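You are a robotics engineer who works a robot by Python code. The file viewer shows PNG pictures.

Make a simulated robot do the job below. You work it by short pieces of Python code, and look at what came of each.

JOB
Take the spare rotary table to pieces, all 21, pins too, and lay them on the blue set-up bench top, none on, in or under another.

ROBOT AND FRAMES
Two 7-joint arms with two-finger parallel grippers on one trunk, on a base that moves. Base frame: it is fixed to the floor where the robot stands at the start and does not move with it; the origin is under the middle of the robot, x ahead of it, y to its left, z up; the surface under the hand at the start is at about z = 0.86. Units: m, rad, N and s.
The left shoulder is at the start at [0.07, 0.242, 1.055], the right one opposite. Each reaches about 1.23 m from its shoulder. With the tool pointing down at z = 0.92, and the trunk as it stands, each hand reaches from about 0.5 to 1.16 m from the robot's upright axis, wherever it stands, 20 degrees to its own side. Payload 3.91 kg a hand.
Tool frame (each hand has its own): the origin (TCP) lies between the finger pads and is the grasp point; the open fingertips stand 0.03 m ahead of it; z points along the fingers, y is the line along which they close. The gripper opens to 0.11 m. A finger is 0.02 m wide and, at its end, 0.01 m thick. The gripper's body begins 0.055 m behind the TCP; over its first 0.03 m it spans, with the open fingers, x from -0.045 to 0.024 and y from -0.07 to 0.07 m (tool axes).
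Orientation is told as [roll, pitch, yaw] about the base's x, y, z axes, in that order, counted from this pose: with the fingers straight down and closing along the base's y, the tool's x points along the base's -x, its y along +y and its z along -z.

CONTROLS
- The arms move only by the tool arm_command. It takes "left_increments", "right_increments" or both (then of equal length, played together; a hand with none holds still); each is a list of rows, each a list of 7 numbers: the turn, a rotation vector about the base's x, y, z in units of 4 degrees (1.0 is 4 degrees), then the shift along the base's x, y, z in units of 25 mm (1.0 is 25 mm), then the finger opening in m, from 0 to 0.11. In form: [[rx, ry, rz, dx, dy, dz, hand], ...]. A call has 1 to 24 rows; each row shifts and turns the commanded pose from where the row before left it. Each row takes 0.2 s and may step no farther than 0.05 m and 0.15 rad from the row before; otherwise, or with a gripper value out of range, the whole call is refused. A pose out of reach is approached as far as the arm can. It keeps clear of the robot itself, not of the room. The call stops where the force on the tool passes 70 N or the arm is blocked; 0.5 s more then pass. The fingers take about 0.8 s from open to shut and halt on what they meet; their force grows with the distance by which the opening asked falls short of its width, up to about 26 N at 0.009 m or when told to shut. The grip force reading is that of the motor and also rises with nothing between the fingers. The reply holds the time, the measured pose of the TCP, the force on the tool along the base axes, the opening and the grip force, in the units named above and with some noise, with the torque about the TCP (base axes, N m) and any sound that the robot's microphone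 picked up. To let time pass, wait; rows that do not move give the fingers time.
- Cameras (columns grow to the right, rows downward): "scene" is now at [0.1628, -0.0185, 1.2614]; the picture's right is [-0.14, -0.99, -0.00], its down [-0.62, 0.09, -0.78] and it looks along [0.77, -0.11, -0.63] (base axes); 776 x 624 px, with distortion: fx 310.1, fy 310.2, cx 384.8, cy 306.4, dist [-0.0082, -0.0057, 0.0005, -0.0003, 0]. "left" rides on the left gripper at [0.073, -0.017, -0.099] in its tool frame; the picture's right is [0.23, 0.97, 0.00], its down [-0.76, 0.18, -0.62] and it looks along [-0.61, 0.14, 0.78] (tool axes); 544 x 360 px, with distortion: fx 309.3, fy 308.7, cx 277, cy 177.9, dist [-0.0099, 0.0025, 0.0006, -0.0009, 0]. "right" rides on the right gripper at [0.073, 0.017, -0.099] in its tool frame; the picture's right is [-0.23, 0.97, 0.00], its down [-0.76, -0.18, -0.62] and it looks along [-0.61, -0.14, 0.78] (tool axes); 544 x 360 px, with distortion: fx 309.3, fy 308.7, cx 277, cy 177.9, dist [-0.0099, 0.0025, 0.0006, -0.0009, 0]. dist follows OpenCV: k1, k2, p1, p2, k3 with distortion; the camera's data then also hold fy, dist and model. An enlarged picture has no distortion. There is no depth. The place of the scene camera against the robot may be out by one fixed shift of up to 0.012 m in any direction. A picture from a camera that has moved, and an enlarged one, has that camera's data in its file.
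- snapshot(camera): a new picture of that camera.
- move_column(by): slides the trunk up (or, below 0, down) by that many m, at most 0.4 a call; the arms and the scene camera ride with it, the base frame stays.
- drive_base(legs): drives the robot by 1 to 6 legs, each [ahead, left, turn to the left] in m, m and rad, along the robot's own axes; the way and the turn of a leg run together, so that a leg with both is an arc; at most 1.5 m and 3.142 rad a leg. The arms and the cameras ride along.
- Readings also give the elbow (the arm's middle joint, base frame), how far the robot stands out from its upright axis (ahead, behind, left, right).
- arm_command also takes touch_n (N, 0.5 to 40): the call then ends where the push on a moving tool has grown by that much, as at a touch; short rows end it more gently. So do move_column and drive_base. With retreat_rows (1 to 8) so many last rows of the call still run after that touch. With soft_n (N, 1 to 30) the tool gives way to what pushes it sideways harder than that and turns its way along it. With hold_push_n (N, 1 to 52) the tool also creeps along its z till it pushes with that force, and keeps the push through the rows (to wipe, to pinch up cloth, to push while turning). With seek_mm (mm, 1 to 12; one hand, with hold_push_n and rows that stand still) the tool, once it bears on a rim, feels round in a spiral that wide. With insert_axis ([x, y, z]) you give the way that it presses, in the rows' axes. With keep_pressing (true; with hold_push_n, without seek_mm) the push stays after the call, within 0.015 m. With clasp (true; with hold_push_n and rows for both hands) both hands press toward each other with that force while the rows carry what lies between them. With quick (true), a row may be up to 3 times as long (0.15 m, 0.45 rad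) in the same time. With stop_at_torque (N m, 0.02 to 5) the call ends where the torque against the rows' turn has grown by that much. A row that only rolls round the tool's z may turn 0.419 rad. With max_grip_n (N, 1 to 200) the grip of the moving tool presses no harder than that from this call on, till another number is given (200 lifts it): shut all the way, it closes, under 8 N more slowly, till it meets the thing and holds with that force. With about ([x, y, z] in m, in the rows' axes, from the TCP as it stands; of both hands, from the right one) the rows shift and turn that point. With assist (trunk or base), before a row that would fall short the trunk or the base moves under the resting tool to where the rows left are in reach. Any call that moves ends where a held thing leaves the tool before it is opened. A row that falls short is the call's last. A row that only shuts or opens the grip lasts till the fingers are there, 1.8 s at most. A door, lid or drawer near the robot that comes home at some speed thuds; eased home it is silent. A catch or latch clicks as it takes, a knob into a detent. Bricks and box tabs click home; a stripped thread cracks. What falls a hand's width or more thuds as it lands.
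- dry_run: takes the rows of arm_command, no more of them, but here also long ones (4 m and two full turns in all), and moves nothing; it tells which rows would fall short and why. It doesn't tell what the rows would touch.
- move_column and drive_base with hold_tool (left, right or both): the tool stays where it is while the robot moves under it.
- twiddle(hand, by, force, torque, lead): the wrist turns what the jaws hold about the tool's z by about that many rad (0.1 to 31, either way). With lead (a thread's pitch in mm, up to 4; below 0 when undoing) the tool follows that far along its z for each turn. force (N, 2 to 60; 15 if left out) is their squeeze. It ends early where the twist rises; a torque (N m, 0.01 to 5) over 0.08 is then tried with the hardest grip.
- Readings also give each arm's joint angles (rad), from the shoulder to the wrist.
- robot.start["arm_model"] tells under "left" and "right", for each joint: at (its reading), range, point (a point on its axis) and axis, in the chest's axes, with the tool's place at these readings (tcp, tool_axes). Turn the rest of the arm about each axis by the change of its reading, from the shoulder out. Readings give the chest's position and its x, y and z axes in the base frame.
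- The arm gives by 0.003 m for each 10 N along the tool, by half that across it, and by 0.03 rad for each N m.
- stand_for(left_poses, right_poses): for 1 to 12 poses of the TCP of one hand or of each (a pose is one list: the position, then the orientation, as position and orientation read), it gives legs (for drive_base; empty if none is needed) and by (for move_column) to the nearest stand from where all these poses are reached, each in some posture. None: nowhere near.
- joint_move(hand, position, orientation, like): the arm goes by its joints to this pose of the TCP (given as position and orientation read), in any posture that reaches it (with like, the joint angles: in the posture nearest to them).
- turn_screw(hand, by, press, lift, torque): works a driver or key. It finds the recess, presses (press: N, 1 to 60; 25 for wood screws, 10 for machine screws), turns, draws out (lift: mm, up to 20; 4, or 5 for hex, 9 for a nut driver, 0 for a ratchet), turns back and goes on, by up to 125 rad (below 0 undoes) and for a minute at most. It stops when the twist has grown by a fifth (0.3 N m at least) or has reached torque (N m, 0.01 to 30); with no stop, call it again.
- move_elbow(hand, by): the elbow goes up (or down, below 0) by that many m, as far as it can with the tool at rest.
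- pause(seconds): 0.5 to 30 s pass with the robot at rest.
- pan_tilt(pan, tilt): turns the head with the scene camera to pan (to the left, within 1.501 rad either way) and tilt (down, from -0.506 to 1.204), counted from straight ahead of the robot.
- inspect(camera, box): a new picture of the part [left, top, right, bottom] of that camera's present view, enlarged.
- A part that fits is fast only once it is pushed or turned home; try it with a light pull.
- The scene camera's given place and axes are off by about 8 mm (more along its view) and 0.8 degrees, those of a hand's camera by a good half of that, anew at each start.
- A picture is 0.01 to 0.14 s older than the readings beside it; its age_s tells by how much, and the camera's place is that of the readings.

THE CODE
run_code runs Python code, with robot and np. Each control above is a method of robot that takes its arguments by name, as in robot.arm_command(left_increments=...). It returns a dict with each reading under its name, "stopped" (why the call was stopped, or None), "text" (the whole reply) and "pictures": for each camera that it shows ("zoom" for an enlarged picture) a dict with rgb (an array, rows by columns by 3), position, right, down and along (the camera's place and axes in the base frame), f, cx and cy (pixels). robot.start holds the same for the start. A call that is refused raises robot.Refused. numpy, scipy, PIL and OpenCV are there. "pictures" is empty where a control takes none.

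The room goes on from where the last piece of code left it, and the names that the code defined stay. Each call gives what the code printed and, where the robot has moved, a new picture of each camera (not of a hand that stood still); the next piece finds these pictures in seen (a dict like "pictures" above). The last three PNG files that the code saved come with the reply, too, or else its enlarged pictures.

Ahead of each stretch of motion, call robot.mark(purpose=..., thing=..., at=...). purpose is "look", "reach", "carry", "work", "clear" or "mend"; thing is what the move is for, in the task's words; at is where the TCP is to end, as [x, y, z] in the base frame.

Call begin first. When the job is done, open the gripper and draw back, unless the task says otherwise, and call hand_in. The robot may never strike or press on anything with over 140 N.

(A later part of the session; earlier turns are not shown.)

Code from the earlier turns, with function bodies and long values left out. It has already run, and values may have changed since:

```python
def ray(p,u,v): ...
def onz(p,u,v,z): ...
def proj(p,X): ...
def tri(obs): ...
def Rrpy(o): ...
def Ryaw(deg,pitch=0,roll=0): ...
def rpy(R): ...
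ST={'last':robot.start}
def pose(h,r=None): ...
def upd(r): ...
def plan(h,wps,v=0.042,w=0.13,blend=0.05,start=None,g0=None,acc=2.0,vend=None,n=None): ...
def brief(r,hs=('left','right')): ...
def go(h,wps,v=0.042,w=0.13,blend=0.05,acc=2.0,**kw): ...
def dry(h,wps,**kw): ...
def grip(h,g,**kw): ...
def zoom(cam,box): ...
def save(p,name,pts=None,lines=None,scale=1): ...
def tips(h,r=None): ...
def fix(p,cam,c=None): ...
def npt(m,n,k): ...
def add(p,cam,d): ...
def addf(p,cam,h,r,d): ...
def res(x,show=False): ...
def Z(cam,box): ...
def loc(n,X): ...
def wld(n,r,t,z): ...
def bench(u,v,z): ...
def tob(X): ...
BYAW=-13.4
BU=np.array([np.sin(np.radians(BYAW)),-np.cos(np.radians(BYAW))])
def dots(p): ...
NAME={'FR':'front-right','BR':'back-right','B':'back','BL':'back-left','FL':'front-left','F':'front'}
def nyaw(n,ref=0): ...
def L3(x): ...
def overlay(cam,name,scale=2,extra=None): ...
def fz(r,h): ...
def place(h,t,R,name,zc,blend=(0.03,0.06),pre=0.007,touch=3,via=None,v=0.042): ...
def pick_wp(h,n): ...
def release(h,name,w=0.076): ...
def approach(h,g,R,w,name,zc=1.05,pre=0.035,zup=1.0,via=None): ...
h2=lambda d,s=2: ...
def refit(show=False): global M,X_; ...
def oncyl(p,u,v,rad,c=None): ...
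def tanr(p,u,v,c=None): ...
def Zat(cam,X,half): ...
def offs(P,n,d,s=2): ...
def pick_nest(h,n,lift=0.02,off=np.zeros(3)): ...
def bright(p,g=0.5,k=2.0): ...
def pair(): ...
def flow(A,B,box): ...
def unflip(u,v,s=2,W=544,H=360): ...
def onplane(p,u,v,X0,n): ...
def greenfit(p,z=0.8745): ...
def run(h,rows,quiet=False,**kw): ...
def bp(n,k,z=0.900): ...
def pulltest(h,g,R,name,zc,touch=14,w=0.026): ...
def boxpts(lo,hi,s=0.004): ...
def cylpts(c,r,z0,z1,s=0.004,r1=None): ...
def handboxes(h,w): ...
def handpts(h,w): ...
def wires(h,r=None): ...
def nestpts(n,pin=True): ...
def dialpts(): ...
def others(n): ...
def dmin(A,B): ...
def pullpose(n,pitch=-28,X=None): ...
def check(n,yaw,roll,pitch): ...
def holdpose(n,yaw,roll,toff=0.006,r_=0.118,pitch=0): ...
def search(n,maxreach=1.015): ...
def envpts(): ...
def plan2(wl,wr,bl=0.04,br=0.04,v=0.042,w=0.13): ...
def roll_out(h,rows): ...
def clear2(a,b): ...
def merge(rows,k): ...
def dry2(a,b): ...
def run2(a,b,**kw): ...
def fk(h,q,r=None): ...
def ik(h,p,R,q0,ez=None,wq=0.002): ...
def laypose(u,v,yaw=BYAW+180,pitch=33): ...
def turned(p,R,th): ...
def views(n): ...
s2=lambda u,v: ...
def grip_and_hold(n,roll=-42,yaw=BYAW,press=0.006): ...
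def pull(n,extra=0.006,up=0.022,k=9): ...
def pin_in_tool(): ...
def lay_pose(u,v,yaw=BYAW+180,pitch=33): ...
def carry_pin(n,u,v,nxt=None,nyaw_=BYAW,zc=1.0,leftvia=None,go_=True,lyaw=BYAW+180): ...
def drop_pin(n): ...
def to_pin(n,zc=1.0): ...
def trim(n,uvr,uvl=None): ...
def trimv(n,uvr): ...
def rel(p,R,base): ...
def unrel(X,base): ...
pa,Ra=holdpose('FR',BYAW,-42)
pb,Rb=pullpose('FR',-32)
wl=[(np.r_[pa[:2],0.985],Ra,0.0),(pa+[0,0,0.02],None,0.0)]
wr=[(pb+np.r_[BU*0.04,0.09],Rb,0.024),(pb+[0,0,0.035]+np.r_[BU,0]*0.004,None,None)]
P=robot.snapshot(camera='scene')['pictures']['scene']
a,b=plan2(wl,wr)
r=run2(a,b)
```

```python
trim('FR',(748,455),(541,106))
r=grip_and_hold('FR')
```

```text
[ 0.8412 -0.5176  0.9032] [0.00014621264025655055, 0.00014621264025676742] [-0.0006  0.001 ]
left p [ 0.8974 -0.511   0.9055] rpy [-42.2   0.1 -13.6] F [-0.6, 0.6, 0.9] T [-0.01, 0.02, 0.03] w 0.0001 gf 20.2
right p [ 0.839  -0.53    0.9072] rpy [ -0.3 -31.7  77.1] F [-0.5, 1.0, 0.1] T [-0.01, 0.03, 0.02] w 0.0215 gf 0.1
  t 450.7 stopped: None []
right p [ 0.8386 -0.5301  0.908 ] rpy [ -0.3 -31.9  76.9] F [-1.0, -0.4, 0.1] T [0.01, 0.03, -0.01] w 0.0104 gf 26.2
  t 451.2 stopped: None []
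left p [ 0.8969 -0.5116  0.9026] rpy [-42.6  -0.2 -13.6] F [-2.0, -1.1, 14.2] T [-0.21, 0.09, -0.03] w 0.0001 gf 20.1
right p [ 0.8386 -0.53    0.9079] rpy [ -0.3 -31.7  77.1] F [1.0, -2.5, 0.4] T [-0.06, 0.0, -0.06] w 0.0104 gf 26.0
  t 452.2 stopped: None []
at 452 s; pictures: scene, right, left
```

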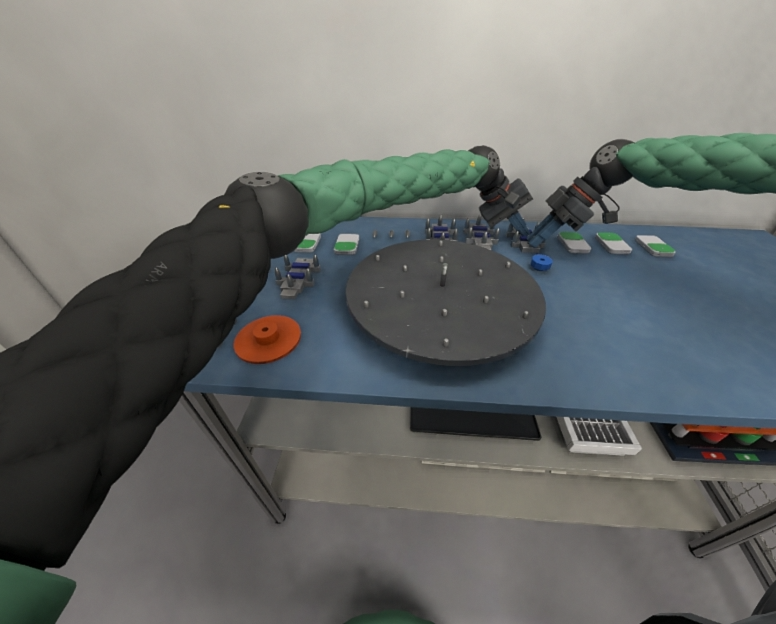

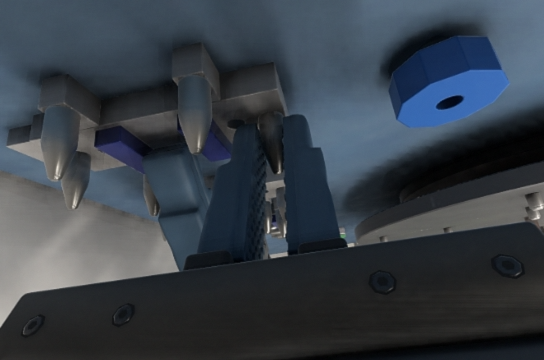

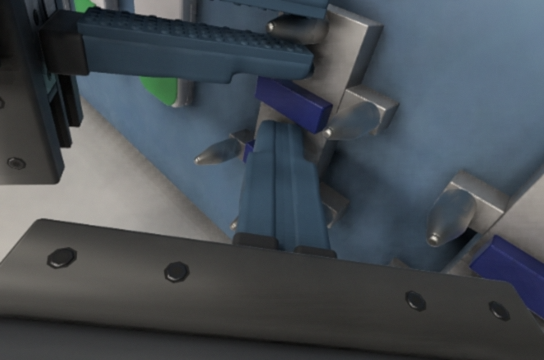

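```python
r=pull('FR')
try:
    carry_pin('FR',0.82,0.28,'BR',go_=False)
except Exception as e: print('ERR',e)
```

```text
left p [ 0.8969 -0.5112  0.9023] rpy [-43.3  -0.1 -13.6] F [-3.4, -1.8, 27.7] T [-0.4, 0.13, -0.01] w 0.0001 gf 20.3
right p [ 0.8375 -0.5307  0.9303] rpy [ -0.3 -31.9  77.1] F [-0.3, -0.6, -0.2] T [-0.01, 0.02, 0.0] w 0.0104 gf 25.9
  t 454.9 stopped: None ['heard: pop']
pin low -0.03256391247203028 finger low -0.030606507388512987 centre above bench 0.009509259239875445
left-env  [ 1  4 14 21 29 38 40 38 37 38 41 38 37 39 43 47 39 29 22 16 13]
right-env [23 33 66 72 79 85 91 90 90 89 90 91 94 98 99 99 99 99 94 86 84]
hands     [32 42 63 71 69 64 72 87 97 99 99 99 99 99 99 99 99 99 99 99 99]
21 every row is in reach
at 455 s; pictures: scene, right
```

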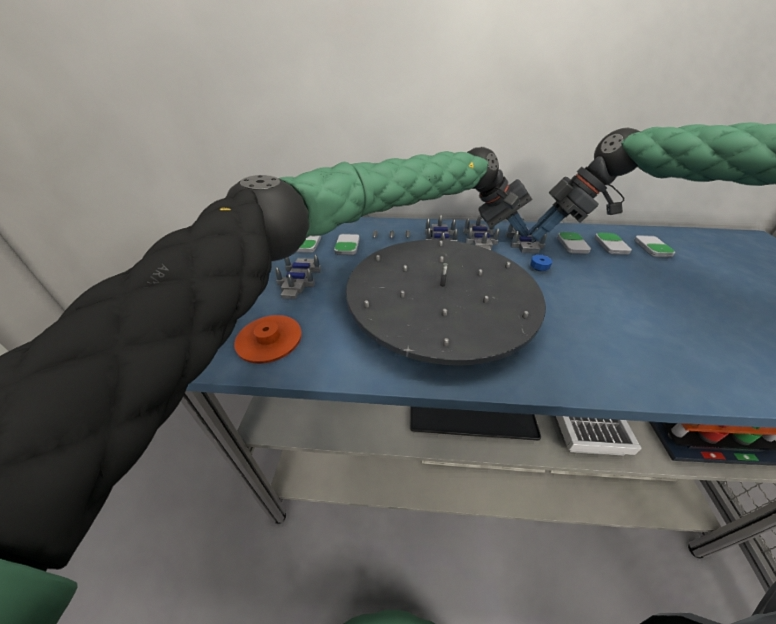

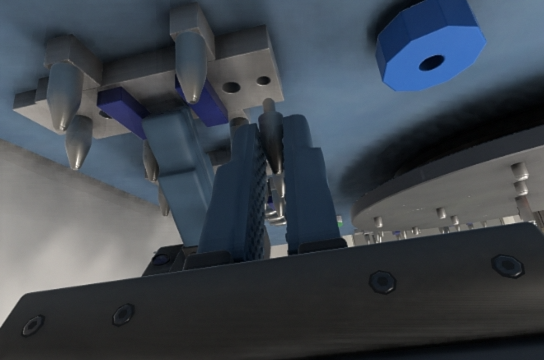

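```python
r=carry_pin('FR',0.92,0.31,'BR')
print(r['stopped'],r['left_elbow'],r['right_elbow'])
```

```text
pin low -0.03256391247203028 finger low -0.030606507388512987 centre above bench 0.009509259239875445
left-env  [ 1  4 14 21 29 38 40 38 37 38 41 38 37 39 43 47 39 29 22 16 13]
right-env [23 33 65 74 82 90 95 98 99 99 99 99 99 99 99 99 99 99 99 99 99]
hands     [32 42 66 76 80 78 88 99 99 99 99 99 99 99 99 99 99 99 99 99 99]
21 every row is in reach
left p [ 0.9338 -0.4055  0.9226] rpy [-41.2   0.1 -13.1] F [0.5, -0.4, -0.3] T [0.02, -0.02, 0.02] w 0.0001 gf 20.6
right p [ 0.6556 -0.6679  0.8988] rpy [ -0.2  32.8 166.3] F [-0.7, 0.0, 0.2] T [-0.01, 0.02, 0.0] w 0.0104 gf 25.7
  t 460.2 stopped: None []
right p [ 0.6549 -0.6668  0.8916] rpy [ -0.2  32.8 166.3] F [-0.2, -0.6, 0.1] T [-0.03, -0.02, -0.01] w 0.0104 gf 26.5
  t 461.9 stopped: stopped in row 5 (right hand): the force on the tool changed by as much as was asked; the commanded pose now lies on the row's line, as far along as the tool got []
aimed 0.8935639124720303
stopped in row 5 (right hand): the force on the tool changed by as much as was asked; the commanded pose now lies on the row's line, as far along as the tool got [0.6769, 0.1415, 1.0934] [0.0935, -0.8088, 0.9401]
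at 462 s; pictures: scene, right, left
```

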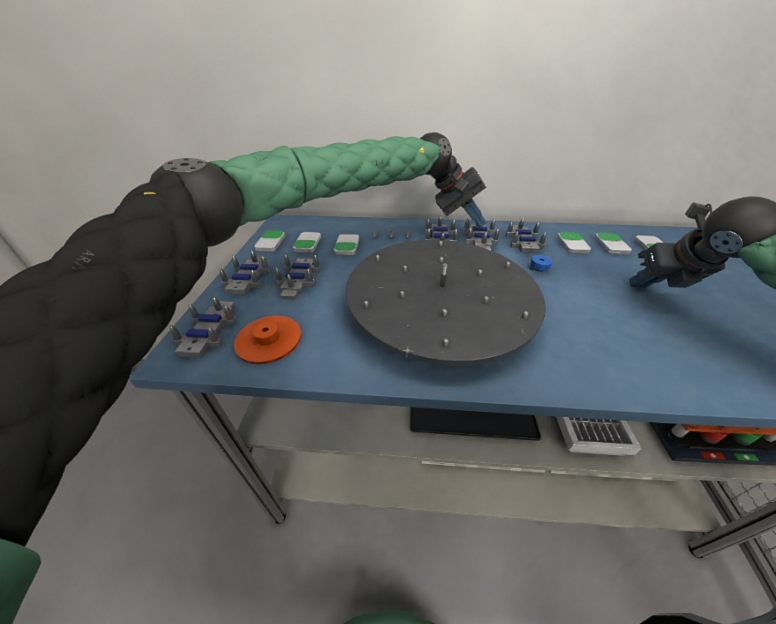

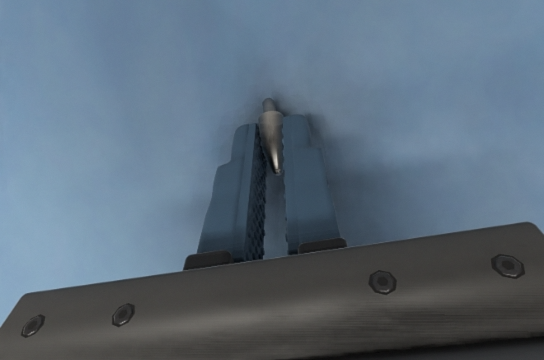

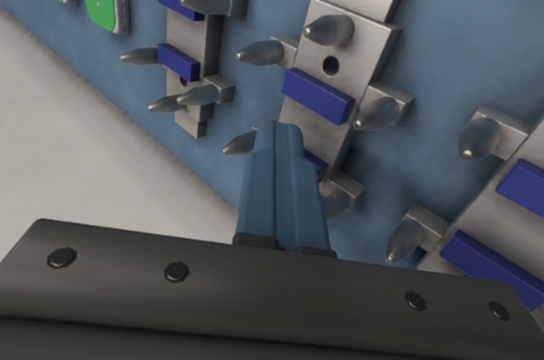

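```python
r=drop_pin('FR')
```

```text
right p [ 0.6552 -0.6667  0.8931] rpy [ -0.3  33.1 166.3] F [0.3, -0.5, -0.4] T [0.0, 0.04, -0.02] w 0.0247 gf 0.1
  t 463.6 stopped: None []
at 464 s; pictures: scene, right, a.png
```

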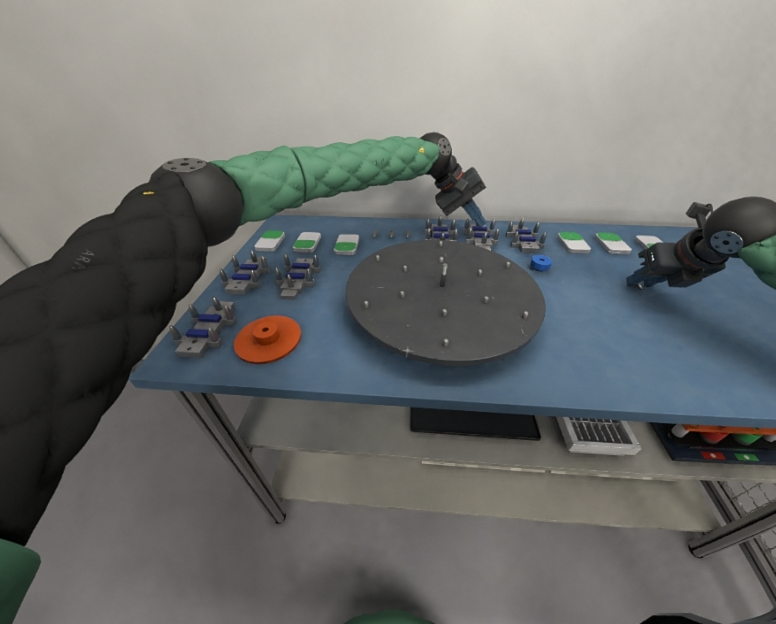

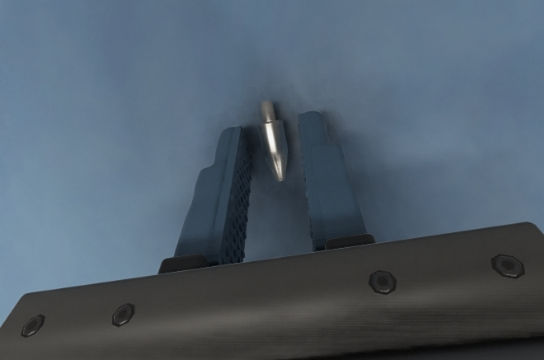

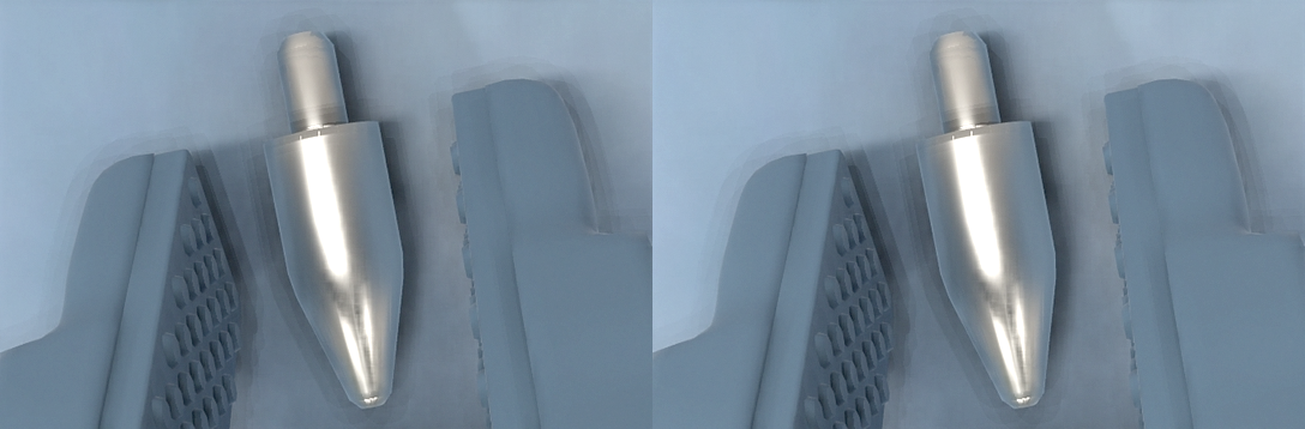

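```python
Pr,Pl=to_pin('BR')
r=ST['last']; print(r['right_elbow'],r['right_joint angles'])
```

```text
left-env  [13 13 13 13 13 13 13 13 13 13 13 13 13 13 13 13 13 13 13 13 13]
right-env [ 0 29 67 75 77 82 93 97 89 77 71 68 64 66 76 74 73 71 41 24 16]
hands     [99 99 99 99 99 99 99 99 99 99 99 99 99 99 99 85 71 58 36 17 15]
21 every row is in reach
right p [ 0.9756 -0.4542  0.9435] rpy [  0.2 -32.   76.4] F [0.7, -0.3, -0.9] T [-0.02, 0.05, 0.01] w 0.0247 gf 0.1
  t 468.3 stopped: None []
[0.469, -0.6716, 1.2205] [-1.052, 2.286, 0.838, 1.375, 2.499, -1.068, -1.204]
at 468 s; pictures: scene, right, a.png, b.png
```

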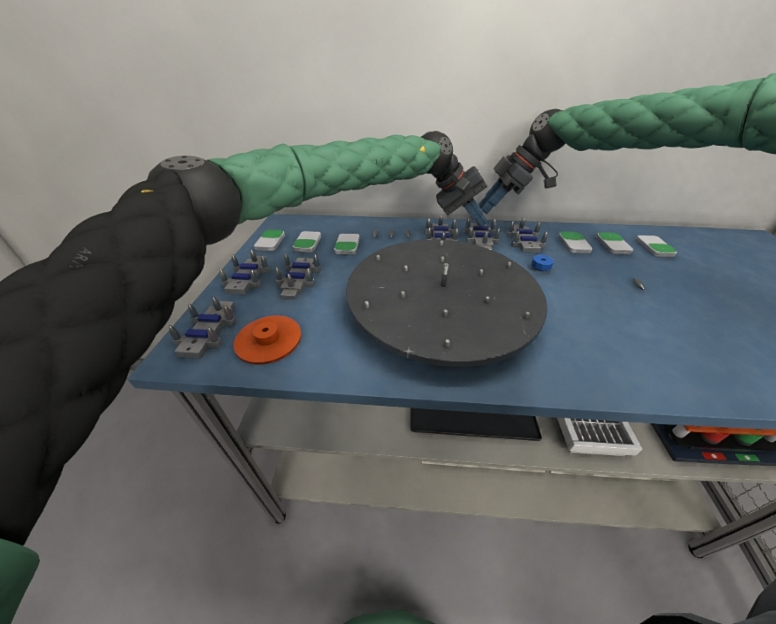

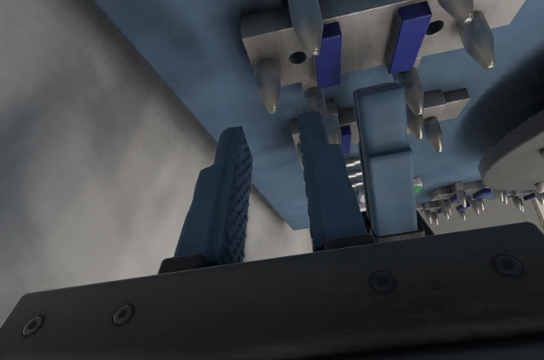

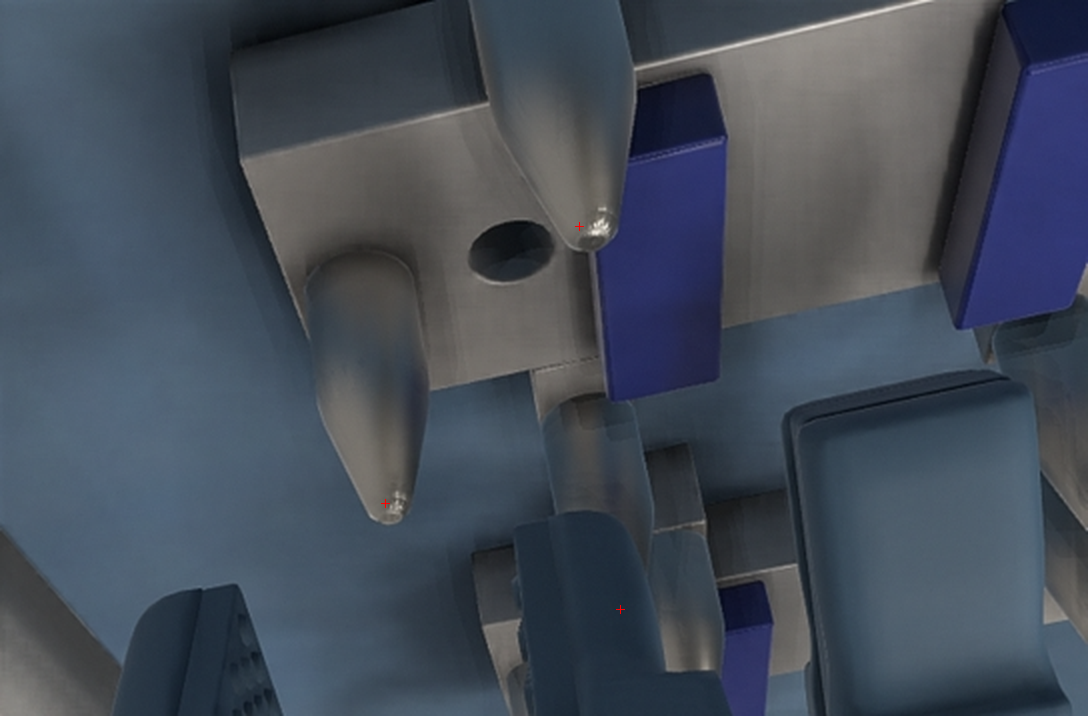

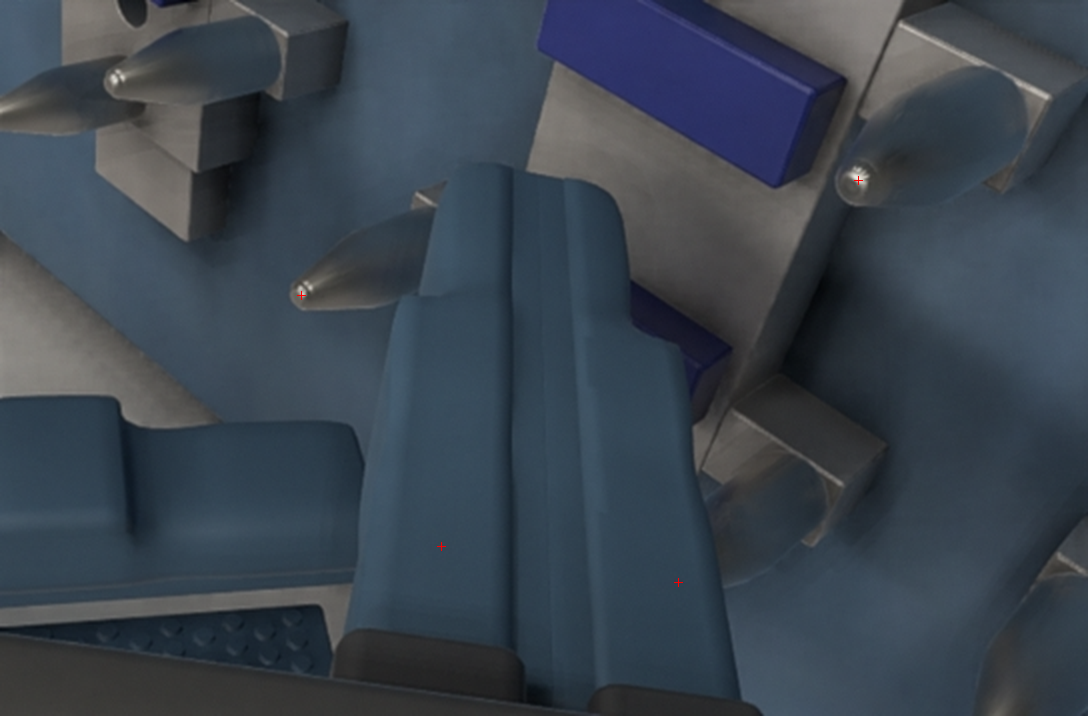

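```python
trimv('BR',(390,514))
pa,Ra=holdpose('BR',BYAW,-42); pb,Rb=pullpose('BR',-32)
a,b=plan2([(pa+[0,0,0.004],Ra,0.0)],[(pb+[0,0,0.02],Rb,0.024),(pb,None,0.022)],br=0.008,v=0.012)
o=clear2(a,b); ok=dry2(a,b); assert ok and o[2].min()>=5
r=grip_and_hold('BR')
```

```text
[-0.0003  0.0001  0.001 ] [-0.0003  0.0001]
left-env  [12  9  6  4  3  3]
right-env [16 11  8  5  4  1]
hands     [16 13 11 12 12 12]
6 every row is in reach
left p [ 0.934  -0.4053  0.9077] rpy [-42.3   0.2 -13.7] F [0.2, 0.4, -0.1] T [0.0, 0.03, 0.06] w 0.0001 gf 19.9
right p [ 0.9748 -0.4461  0.9049] rpy [ -0.2 -32.3  76.7] F [-0.8, 0.1, 0.2] T [-0.03, -0.02, 0.01] w 0.0227 gf 0.1
  t 470.1 stopped: None []
right p [ 0.9766 -0.4463  0.9055] rpy [ -0.1 -31.9  76.7] F [0.8, 0.1, 0.2] T [0.01, -0.05, 0.03] w 0.0106 gf 26.3
  t 470.9 stopped: None []
left p [ 0.9348 -0.4051  0.9012] rpy [-42.5   0.  -13.5] F [-1.9, -0.4, 12.5] T [-0.2, 0.11, 0.01] w 0.0001 gf 20.5
right p [ 0.9764 -0.4462  0.9054] rpy [ -0.2 -31.9  76.7] F [2.4, 0.0, -0.4] T [-0.01, -0.05, -0.04] w 0.0106 gf 26.2
  t 471.9 stopped: None []
at 472 s; pictures: scene, right, left
```

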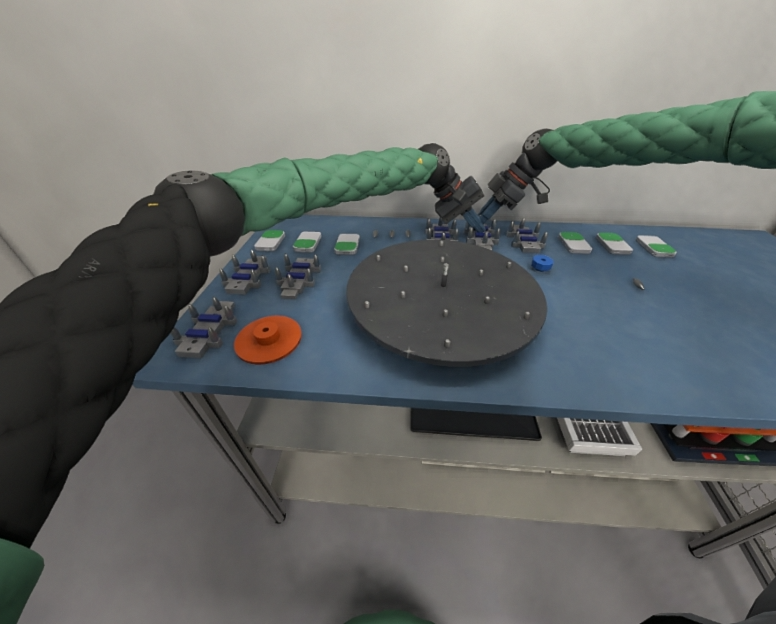

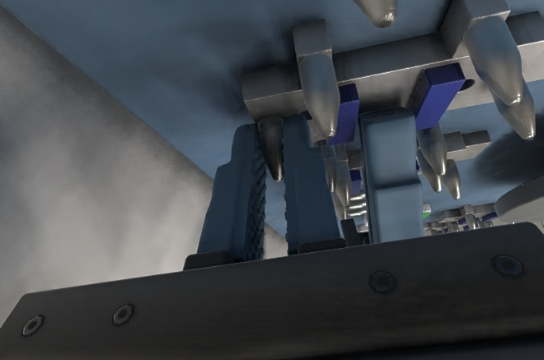

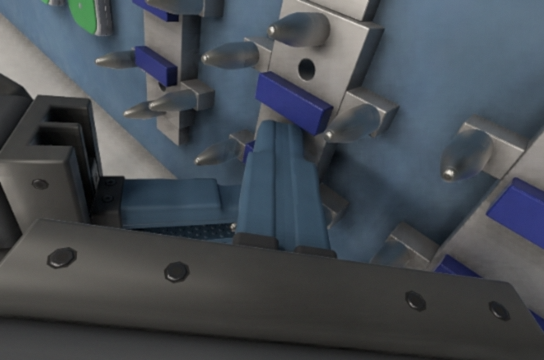

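```python
r=pull('BR')
try:
    carry_pin('BR',0.87,0.31,'B',go_=False)
except Exception as e: print('ERR',e)
```

```text
left p [ 0.9347 -0.4048  0.901 ] rpy [-42.9  -0.3 -13.5] F [3.1, -2.8, 27.1] T [-0.43, 0.07, -0.06] w 0.0001 gf 20.0
right p [ 0.9768 -0.4466  0.9254] rpy [ -0.1 -31.9  76.7] F [-0.9, 0.2, 0.2] T [-0.02, -0.01, 0.02] w 0.0106 gf 25.8
  t 474.5 stopped: None ['heard: pop']
pin low -0.029474456728186816 finger low -0.030606507388512987 centre above bench 0.010641229010523667
left-env  [ 1  3 12 21 28 36 40 39 38 38 40 38 37 39 43 47 38 29 22 16 13]
right-env [21 30 60 65 65 68 72 65 63 66 72 82 89 93 99 99 90 78 41 20 19]
hands     [28 38 58 66 71 78 92 99 99 99 99 99 99 99 99 99 99 99 99 99 99]
21 every row is in reach
at 475 s; pictures: scene, right
```

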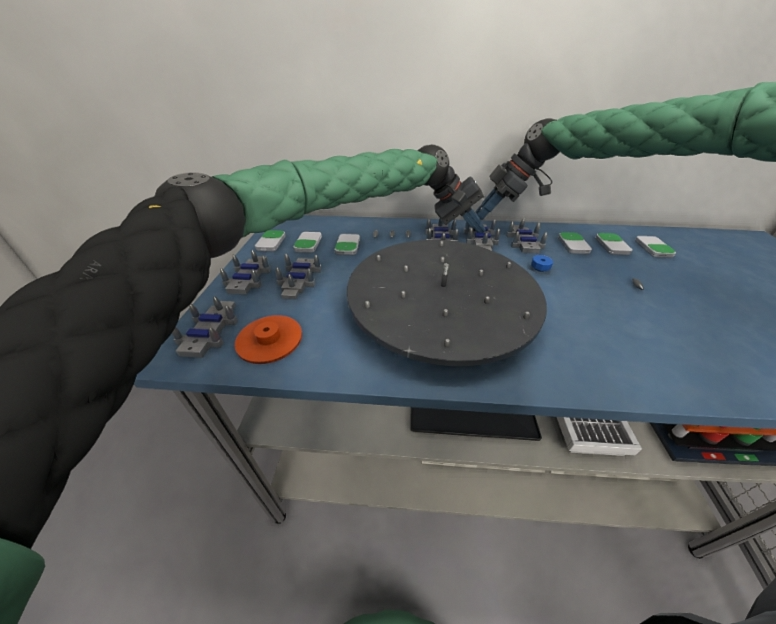

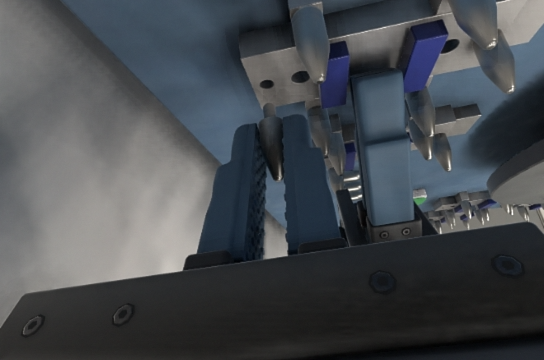

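```python
r=carry_pin('BR',0.865,0.31,'B')
print(r['left_elbow'],r['right_elbow'],r['left_joint angles'])
assert r['stopped'] and 'force' in r['stopped']
r=drop_pin('BR')
```

```text
pin low -0.029474456728186816 finger low -0.030606507388512987 centre above bench 0.010641229010523667
left-env  [ 1  3 12 21 28 36 40 39 38 38 40 38 37 39 43 47 38 29 22 16 13]
right-env [21 30 60 65 65 68 71 65 63 66 72 81 88 91 99 99 92 80 44 25 24]
hands     [28 38 58 66 71 77 90 99 99 99 99 99 99 99 99 99 99 99 99 99 99]
21 every row is in reach
left p [ 0.9498 -0.3007  0.924 ] rpy [-40.9   0.1 -13.5] F [-0.8, 0.7, -1.0] T [-0.01, 0.02, -0.02] w 0.0001 gf 20.4
right p [ 0.6683 -0.6153  0.9003] rpy [  0.1  32.8 166.6] F [0.6, -0.3, -1.0] T [-0.03, -0.01, -0.01] w 0.0106 gf 26.0
  t 479.2 stopped: None []
right p [ 0.6693 -0.6145  0.8916] rpy [  0.1  32.8 166.6] F [-0.4, 0.1, 0.6] T [0.02, 0.05, 0.04] w 0.0106 gf 26.5
  t 480.9 stopped: stopped in row 6 (right hand): the force on the tool changed by as much as was asked; the commanded pose now lies on the row's line, as far along as the tool got []
aimed 0.891606507388513
[0.683, 0.2349, 1.0903] [0.1229, -0.8164, 0.9815] [1.641, 0.138, -1.651, 1.157, -0.923, 1.047, -2.512]
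right p [ 0.6698 -0.615   0.8907] rpy [  0.1  32.7 166.4] F [0.1, -0.5, 0.0] T [0.0, -0.01, 0.02] w 0.0249 gf 0.0
  t 482.4 stopped: None []
at 482 s; pictures: scene, right, left, a.png
```

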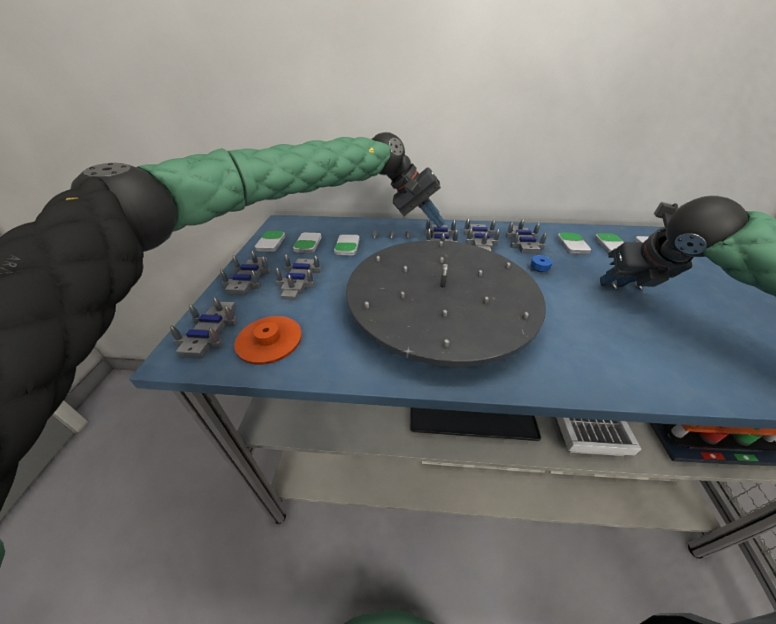

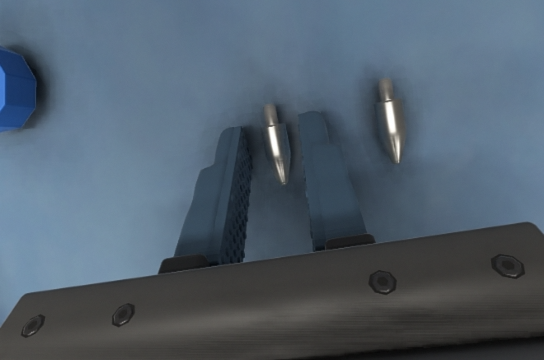

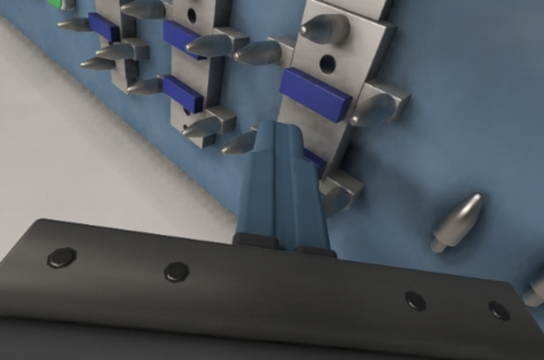

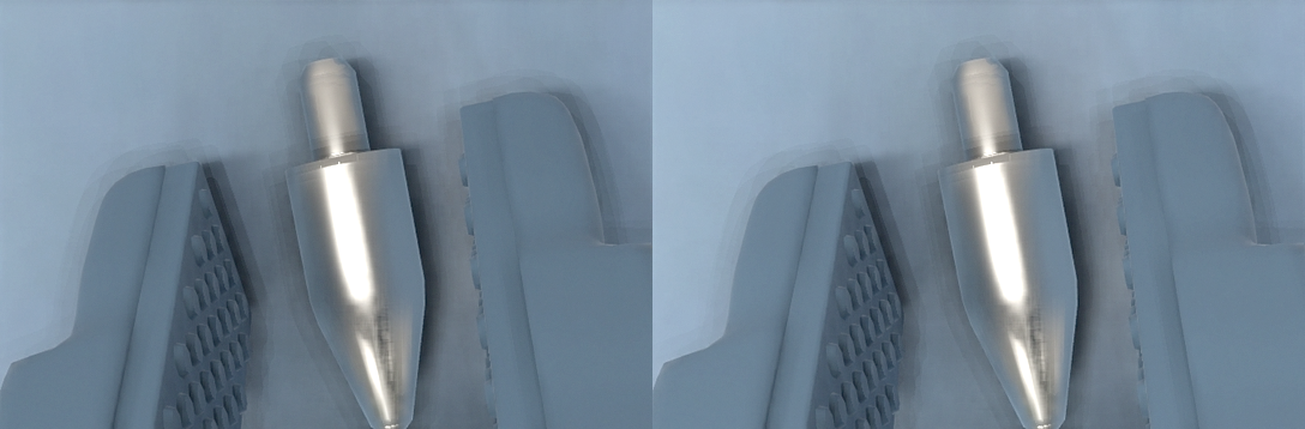

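```python
Pr,Pl=to_pin('B')
r=ST['last']; print(r['right_elbow'],r['right_joint angles'])
```

```text
left-env  [14 14 14 14 14 14 14 14 14 14 14 14 14 14 14 14 14 14 14 14 14]
right-env [ 1 27 65 76 77 78 75 74 72 74 70 66 65 67 69 79 75 69 41 24 16]
hands     [99 99 99 99 99 99 99 99 99 99 99 99 99 99 99 91 73 58 34 16 13]
21 every row is in reach
right p [ 0.9894 -0.3463  0.9403] rpy [  0.1 -32.   76.5] F [0.4, -0.3, 0.1] T [0.03, 0.02, 0.01] w 0.0249 gf 0.0
  t 487.1 stopped: None []
[0.5059, -0.6316, 1.2362] [-1.066, 2.4, 0.852, 1.421, 2.505, -0.967, -1.091]
at 487 s; pictures: scene, right, a.png, b.png
```

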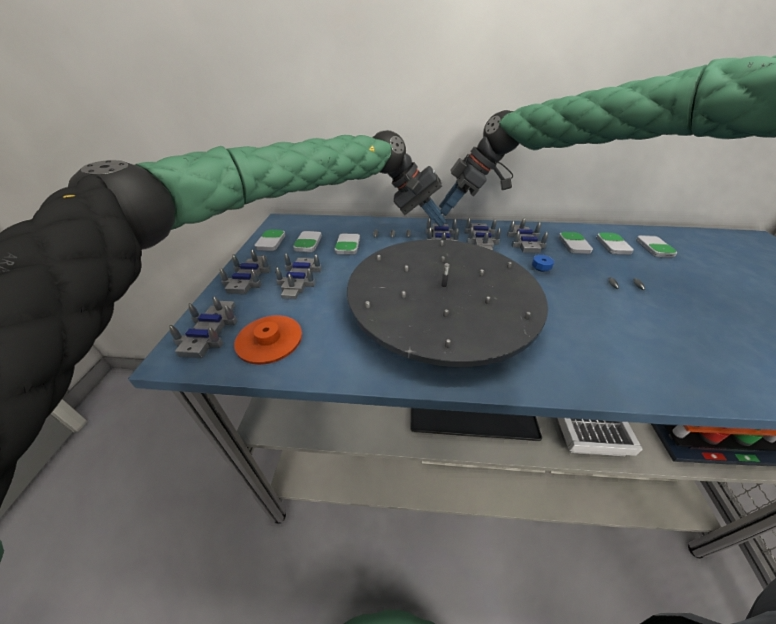

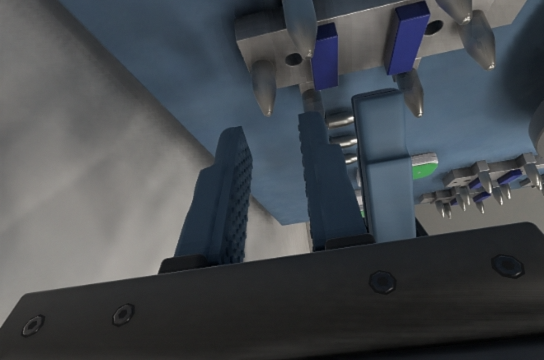

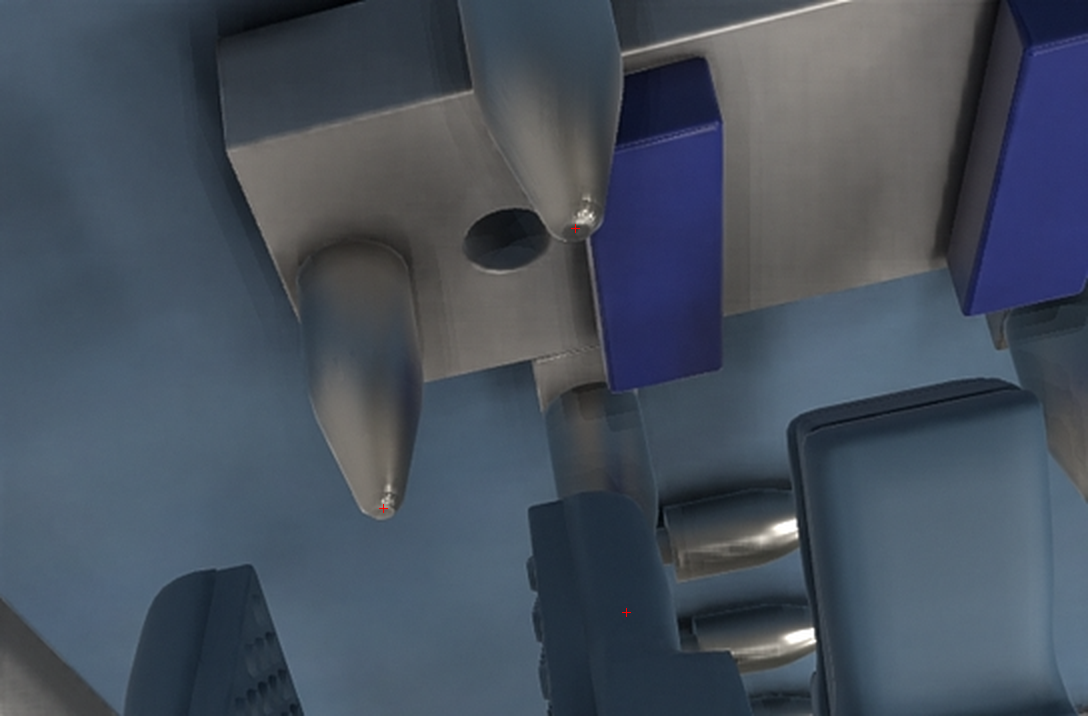

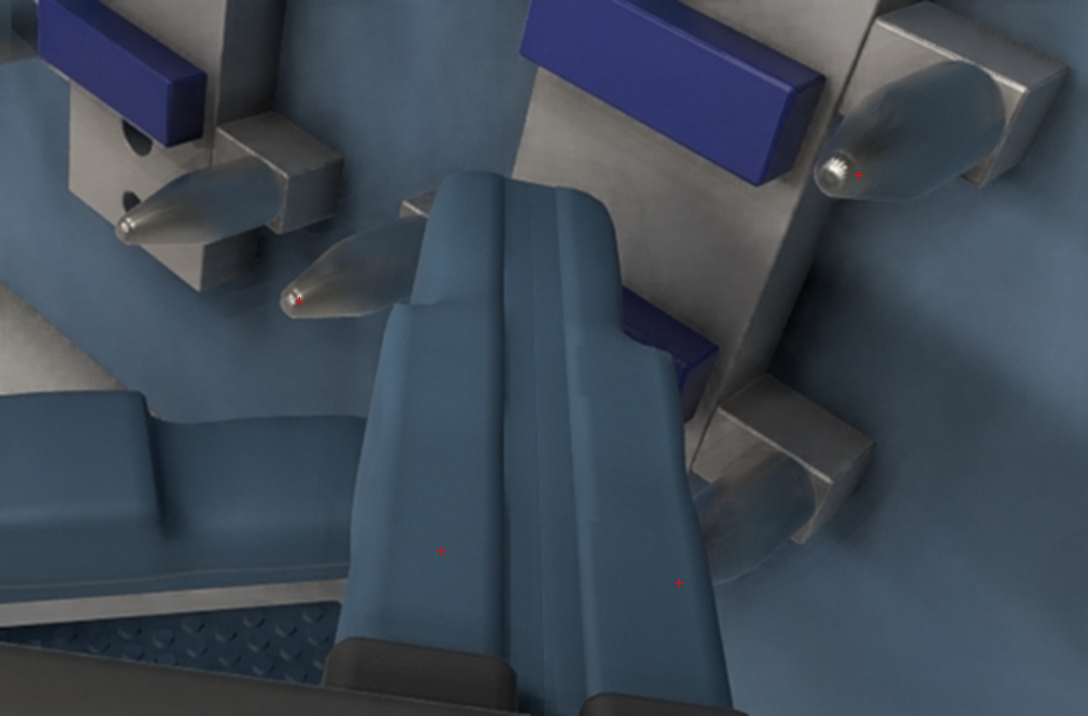

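```python
trimv('B',(381,510))
pa,Ra=holdpose('B',BYAW,-42); pb,Rb=pullpose('B',-32)
a,b=plan2([(pa+[0,0,0.004],Ra,0.0)],[(pb+[0,0,0.02],Rb,0.024),(pb,None,0.022)],br=0.008,v=0.012)
o=clear2(a,b); ok=dry2(a,b); assert ok and o[2].min()>=5
r=grip_and_hold('B')
```

```text
[ 0.0003 -0.0001 -0.0001] [ 0.0003 -0.0001]
left-env  [13  9  4  4  4]
right-env [12  9  5  4  1]
hands     [11 11 12 12 12]
5 every row is in reach
left p [ 0.9504 -0.2994  0.906 ] rpy [-42.2   0.3 -13.6] F [-1.4, -0.5, -1.3] T [0.01, 0.0, -0.01] w 0.0001 gf 20.7
right p [ 0.9914 -0.3405  0.9069] rpy [ -0.1 -32.   76.7] F [0.1, -1.4, -0.7] T [0.01, -0.03, 0.0] w 0.0222 gf 0.0
  t 488.5 stopped: None []
right p [ 0.9913 -0.342   0.9048] rpy [ -0.1 -32.1  76.8] F [-0.6, 0.2, 0.8] T [0.03, -0.01, 0.01] w 0.0107 gf 26.1
  t 489.0 stopped: None []
left p [ 0.9506 -0.2981  0.9024] rpy [-42.3   0.2 -13.6] F [-0.4, 1.7, 10.0] T [-0.12, 0.07, -0.01] w 0.0001 gf 20.3
right p [ 0.9912 -0.3419  0.9048] rpy [ -0.3 -32.   76.7] F [1.6, -0.1, 0.3] T [-0.07, -0.05, -0.02] w 0.0107 gf 26.2
  t 490.0 stopped: None []
at 490 s; pictures: scene, right, left
```

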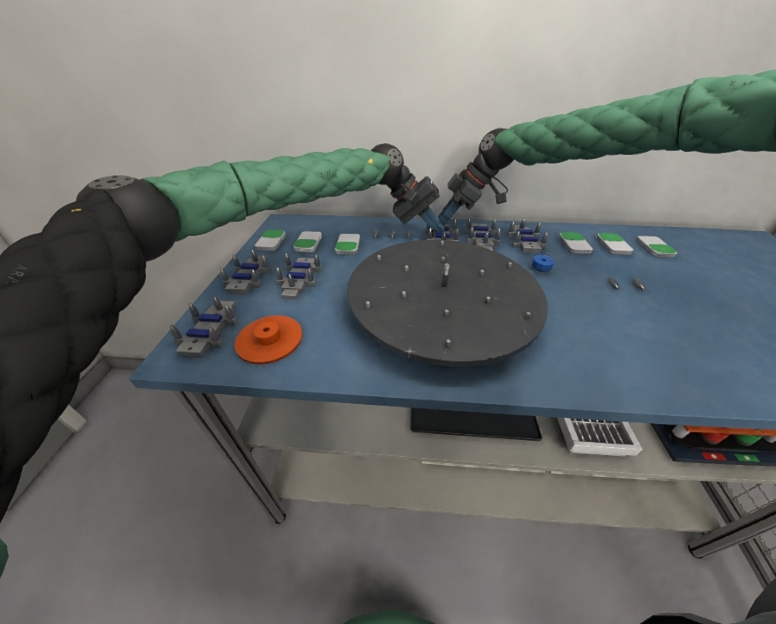

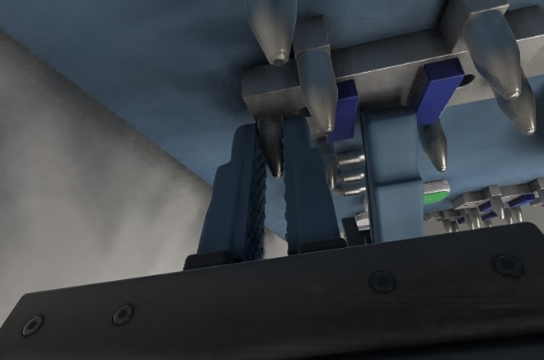

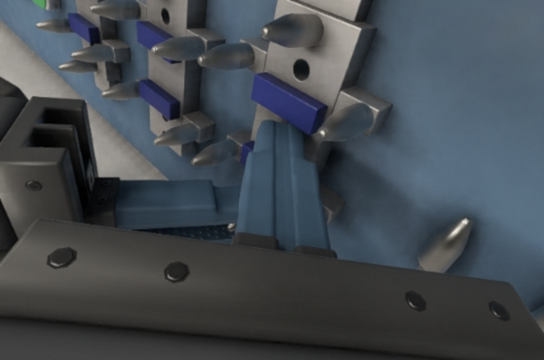

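```python
r=pull('B',extra=0.0075)
pl,Rl=pose('left')
lv=[(np.array([0.88,-0.20,1.07]),Ryaw(BYAW,0,-30),0.02),(np.array([0.72,0.08,1.14]),Ryaw(0,0,0),0.08)]
try:
    carry_pin('B',0.81,0.31,None,leftvia=lv,go_=False)
except Exception as e: print('ERR',e)
```

```text
left p [ 0.9506 -0.2978  0.9021] rpy [-43.1  -0.2 -13.6] F [0.5, 0.1, 25.9] T [-0.32, 0.09, -0.03] w 0.0001 gf 20.6
right p [ 0.9927 -0.3412  0.9294] rpy [ -0.2 -32.   76.6] F [0.5, 0.8, -0.7] T [0.02, -0.04, -0.01] w 0.0107 gf 25.6
  t 492.3 stopped: None ['heard: pop']
pin low -0.03033597807971132 finger low -0.030606507388512987 centre above bench 0.009726941901972319
left-env  [ 3 19 40 52 68 88 99 99 99 99 99 99 99 99 99 99 99 99 99 99 99]
right-env [24 33 61 65 68 72 64 64 67 68 73 76 75 73 75 78 83 80 43 25 24]
hands     [28 33 48 67 97 99 99 99 99 99 99 99 99 99 99 99 99 99 99 99 99]
21 every row is in reach
at 492 s; pictures: scene, right
```

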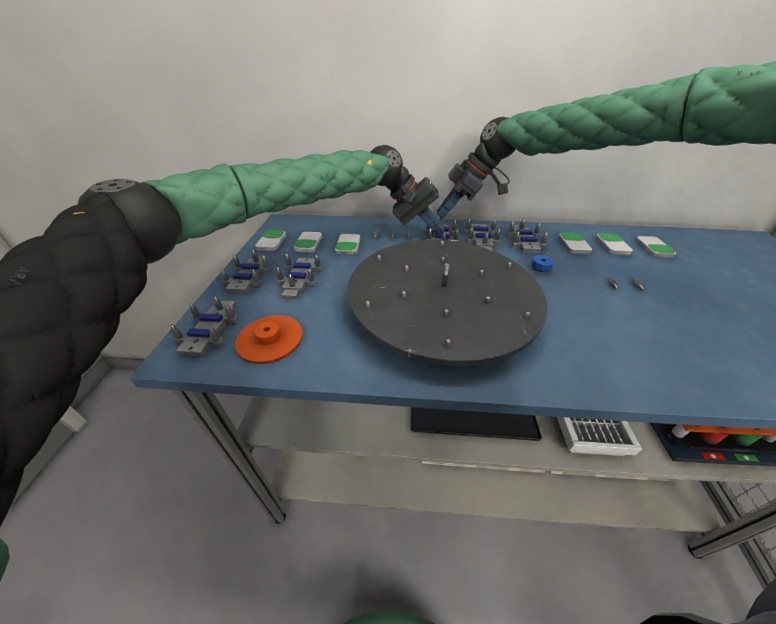

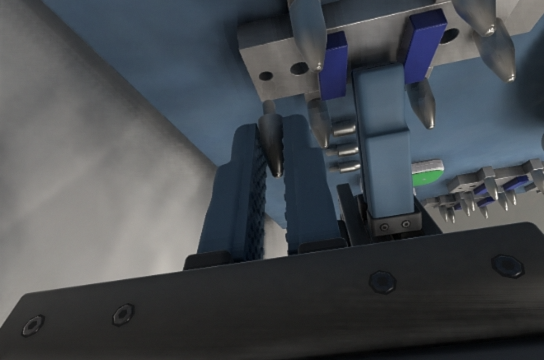

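```python
for k in ['left_position','left_orientation','left_elbow','right_position','right_orientation','right_elbow','left_gripper_width']: print(k,robot.start[k])
P=robot.start['pictures']['scene']; save(P,'s.png',scale=1.0)
```

```text
left_position [0.8453, 0.0218, 1.2269]
left_orientation [0.002, -0.001, 0.0]
left_elbow [0.5705, 0.3896, 1.2034]
right_position [0.5272, -0.5202, 1.1589]
right_orientation [-0.001, 0.0, 0.0]
right_elbow [0.0673, -0.7305, 1.2934]
left_gripper_width 0.1102
at 492 s; pictures: s.png
```

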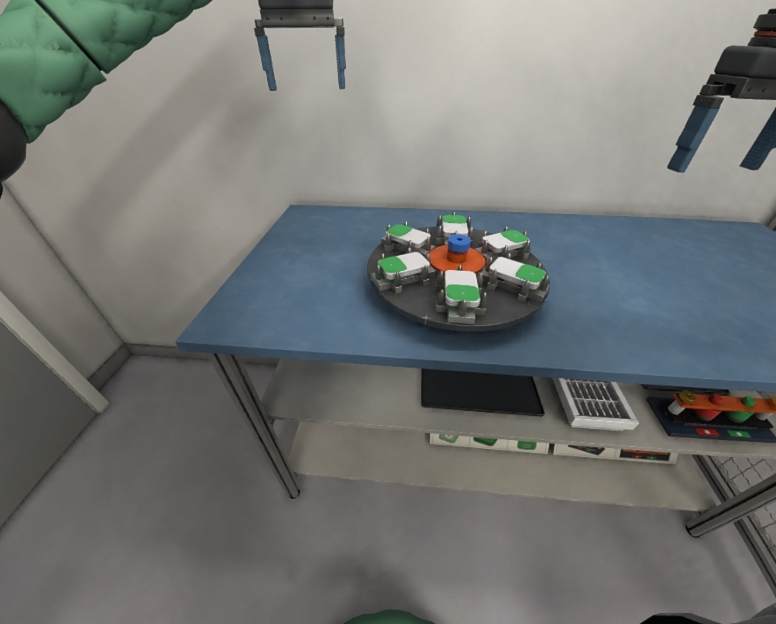

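```python
lv=[(np.array([0.91,-0.22,1.06]),Ryaw(BYAW,0,-30),0.02),(np.array([0.83,0.01,1.17]),Ryaw(0,0,0),0.09)]
r=carry_pin('B',0.81,0.31,None,leftvia=lv)
print(r['left_elbow'],r['right_elbow'])
assert r['stopped'] and 'force' in r['stopped']
r=drop_pin('B')
```

```text
pin low -0.03033597807971132 finger low -0.030606507388512987 centre above bench 0.009726941901972319
left-env  [ 3 17 34 47 59 75 94 99 99 99 99 99 99 99 99 99 99 99 99 99 99]
right-env [24 33 61 65 68 72 64 64 67 68 73 76 75 73 75 78 83 80 43 25 24]
hands     [29 35 49 59 84 99 99 99 99 99 99 99 99 99 99 99 99 99 99 99 99]
21 every row is in reach
left p [0.8297 0.0077 1.1712] rpy [0.9 0.  0.4] F [0.6, 0.3, -1.1] T [-0.03, -0.04, 0.0] w 0.0899 gf 0.2
right p [ 0.6831 -0.564   0.8991] rpy [  0.1  33.2 166.9] F [-0.3, 0.2, 0.1] T [0.03, -0.02, 0.01] w 0.0107 gf 26.0
  t 497.4 stopped: None []
right p [ 0.6834 -0.564   0.8905] rpy [  0.   33.2 166.9] F [0.9, 0.9, -1.3] T [0.01, -0.01, -0.02] w 0.0107 gf 26.4
  t 499.0 stopped: stopped in row 5 (right hand): the force on the tool changed by as much as was asked; the commanded pose now lies on the row's line, as far along as the tool got []
aimed 0.891606507388513
[0.5448, 0.4292, 1.3433] [0.1593, -0.8196, 1.0525]
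right p [ 0.6824 -0.5632  0.8923] rpy [ -0.1  32.9 166.8] F [-0.3, -0.4, -0.1] T [0.01, 0.0, 0.0] w 0.0248 gf 0.0
  t 500.3 stopped: None []
at 500 s; pictures: scene, right, left, a.png
```

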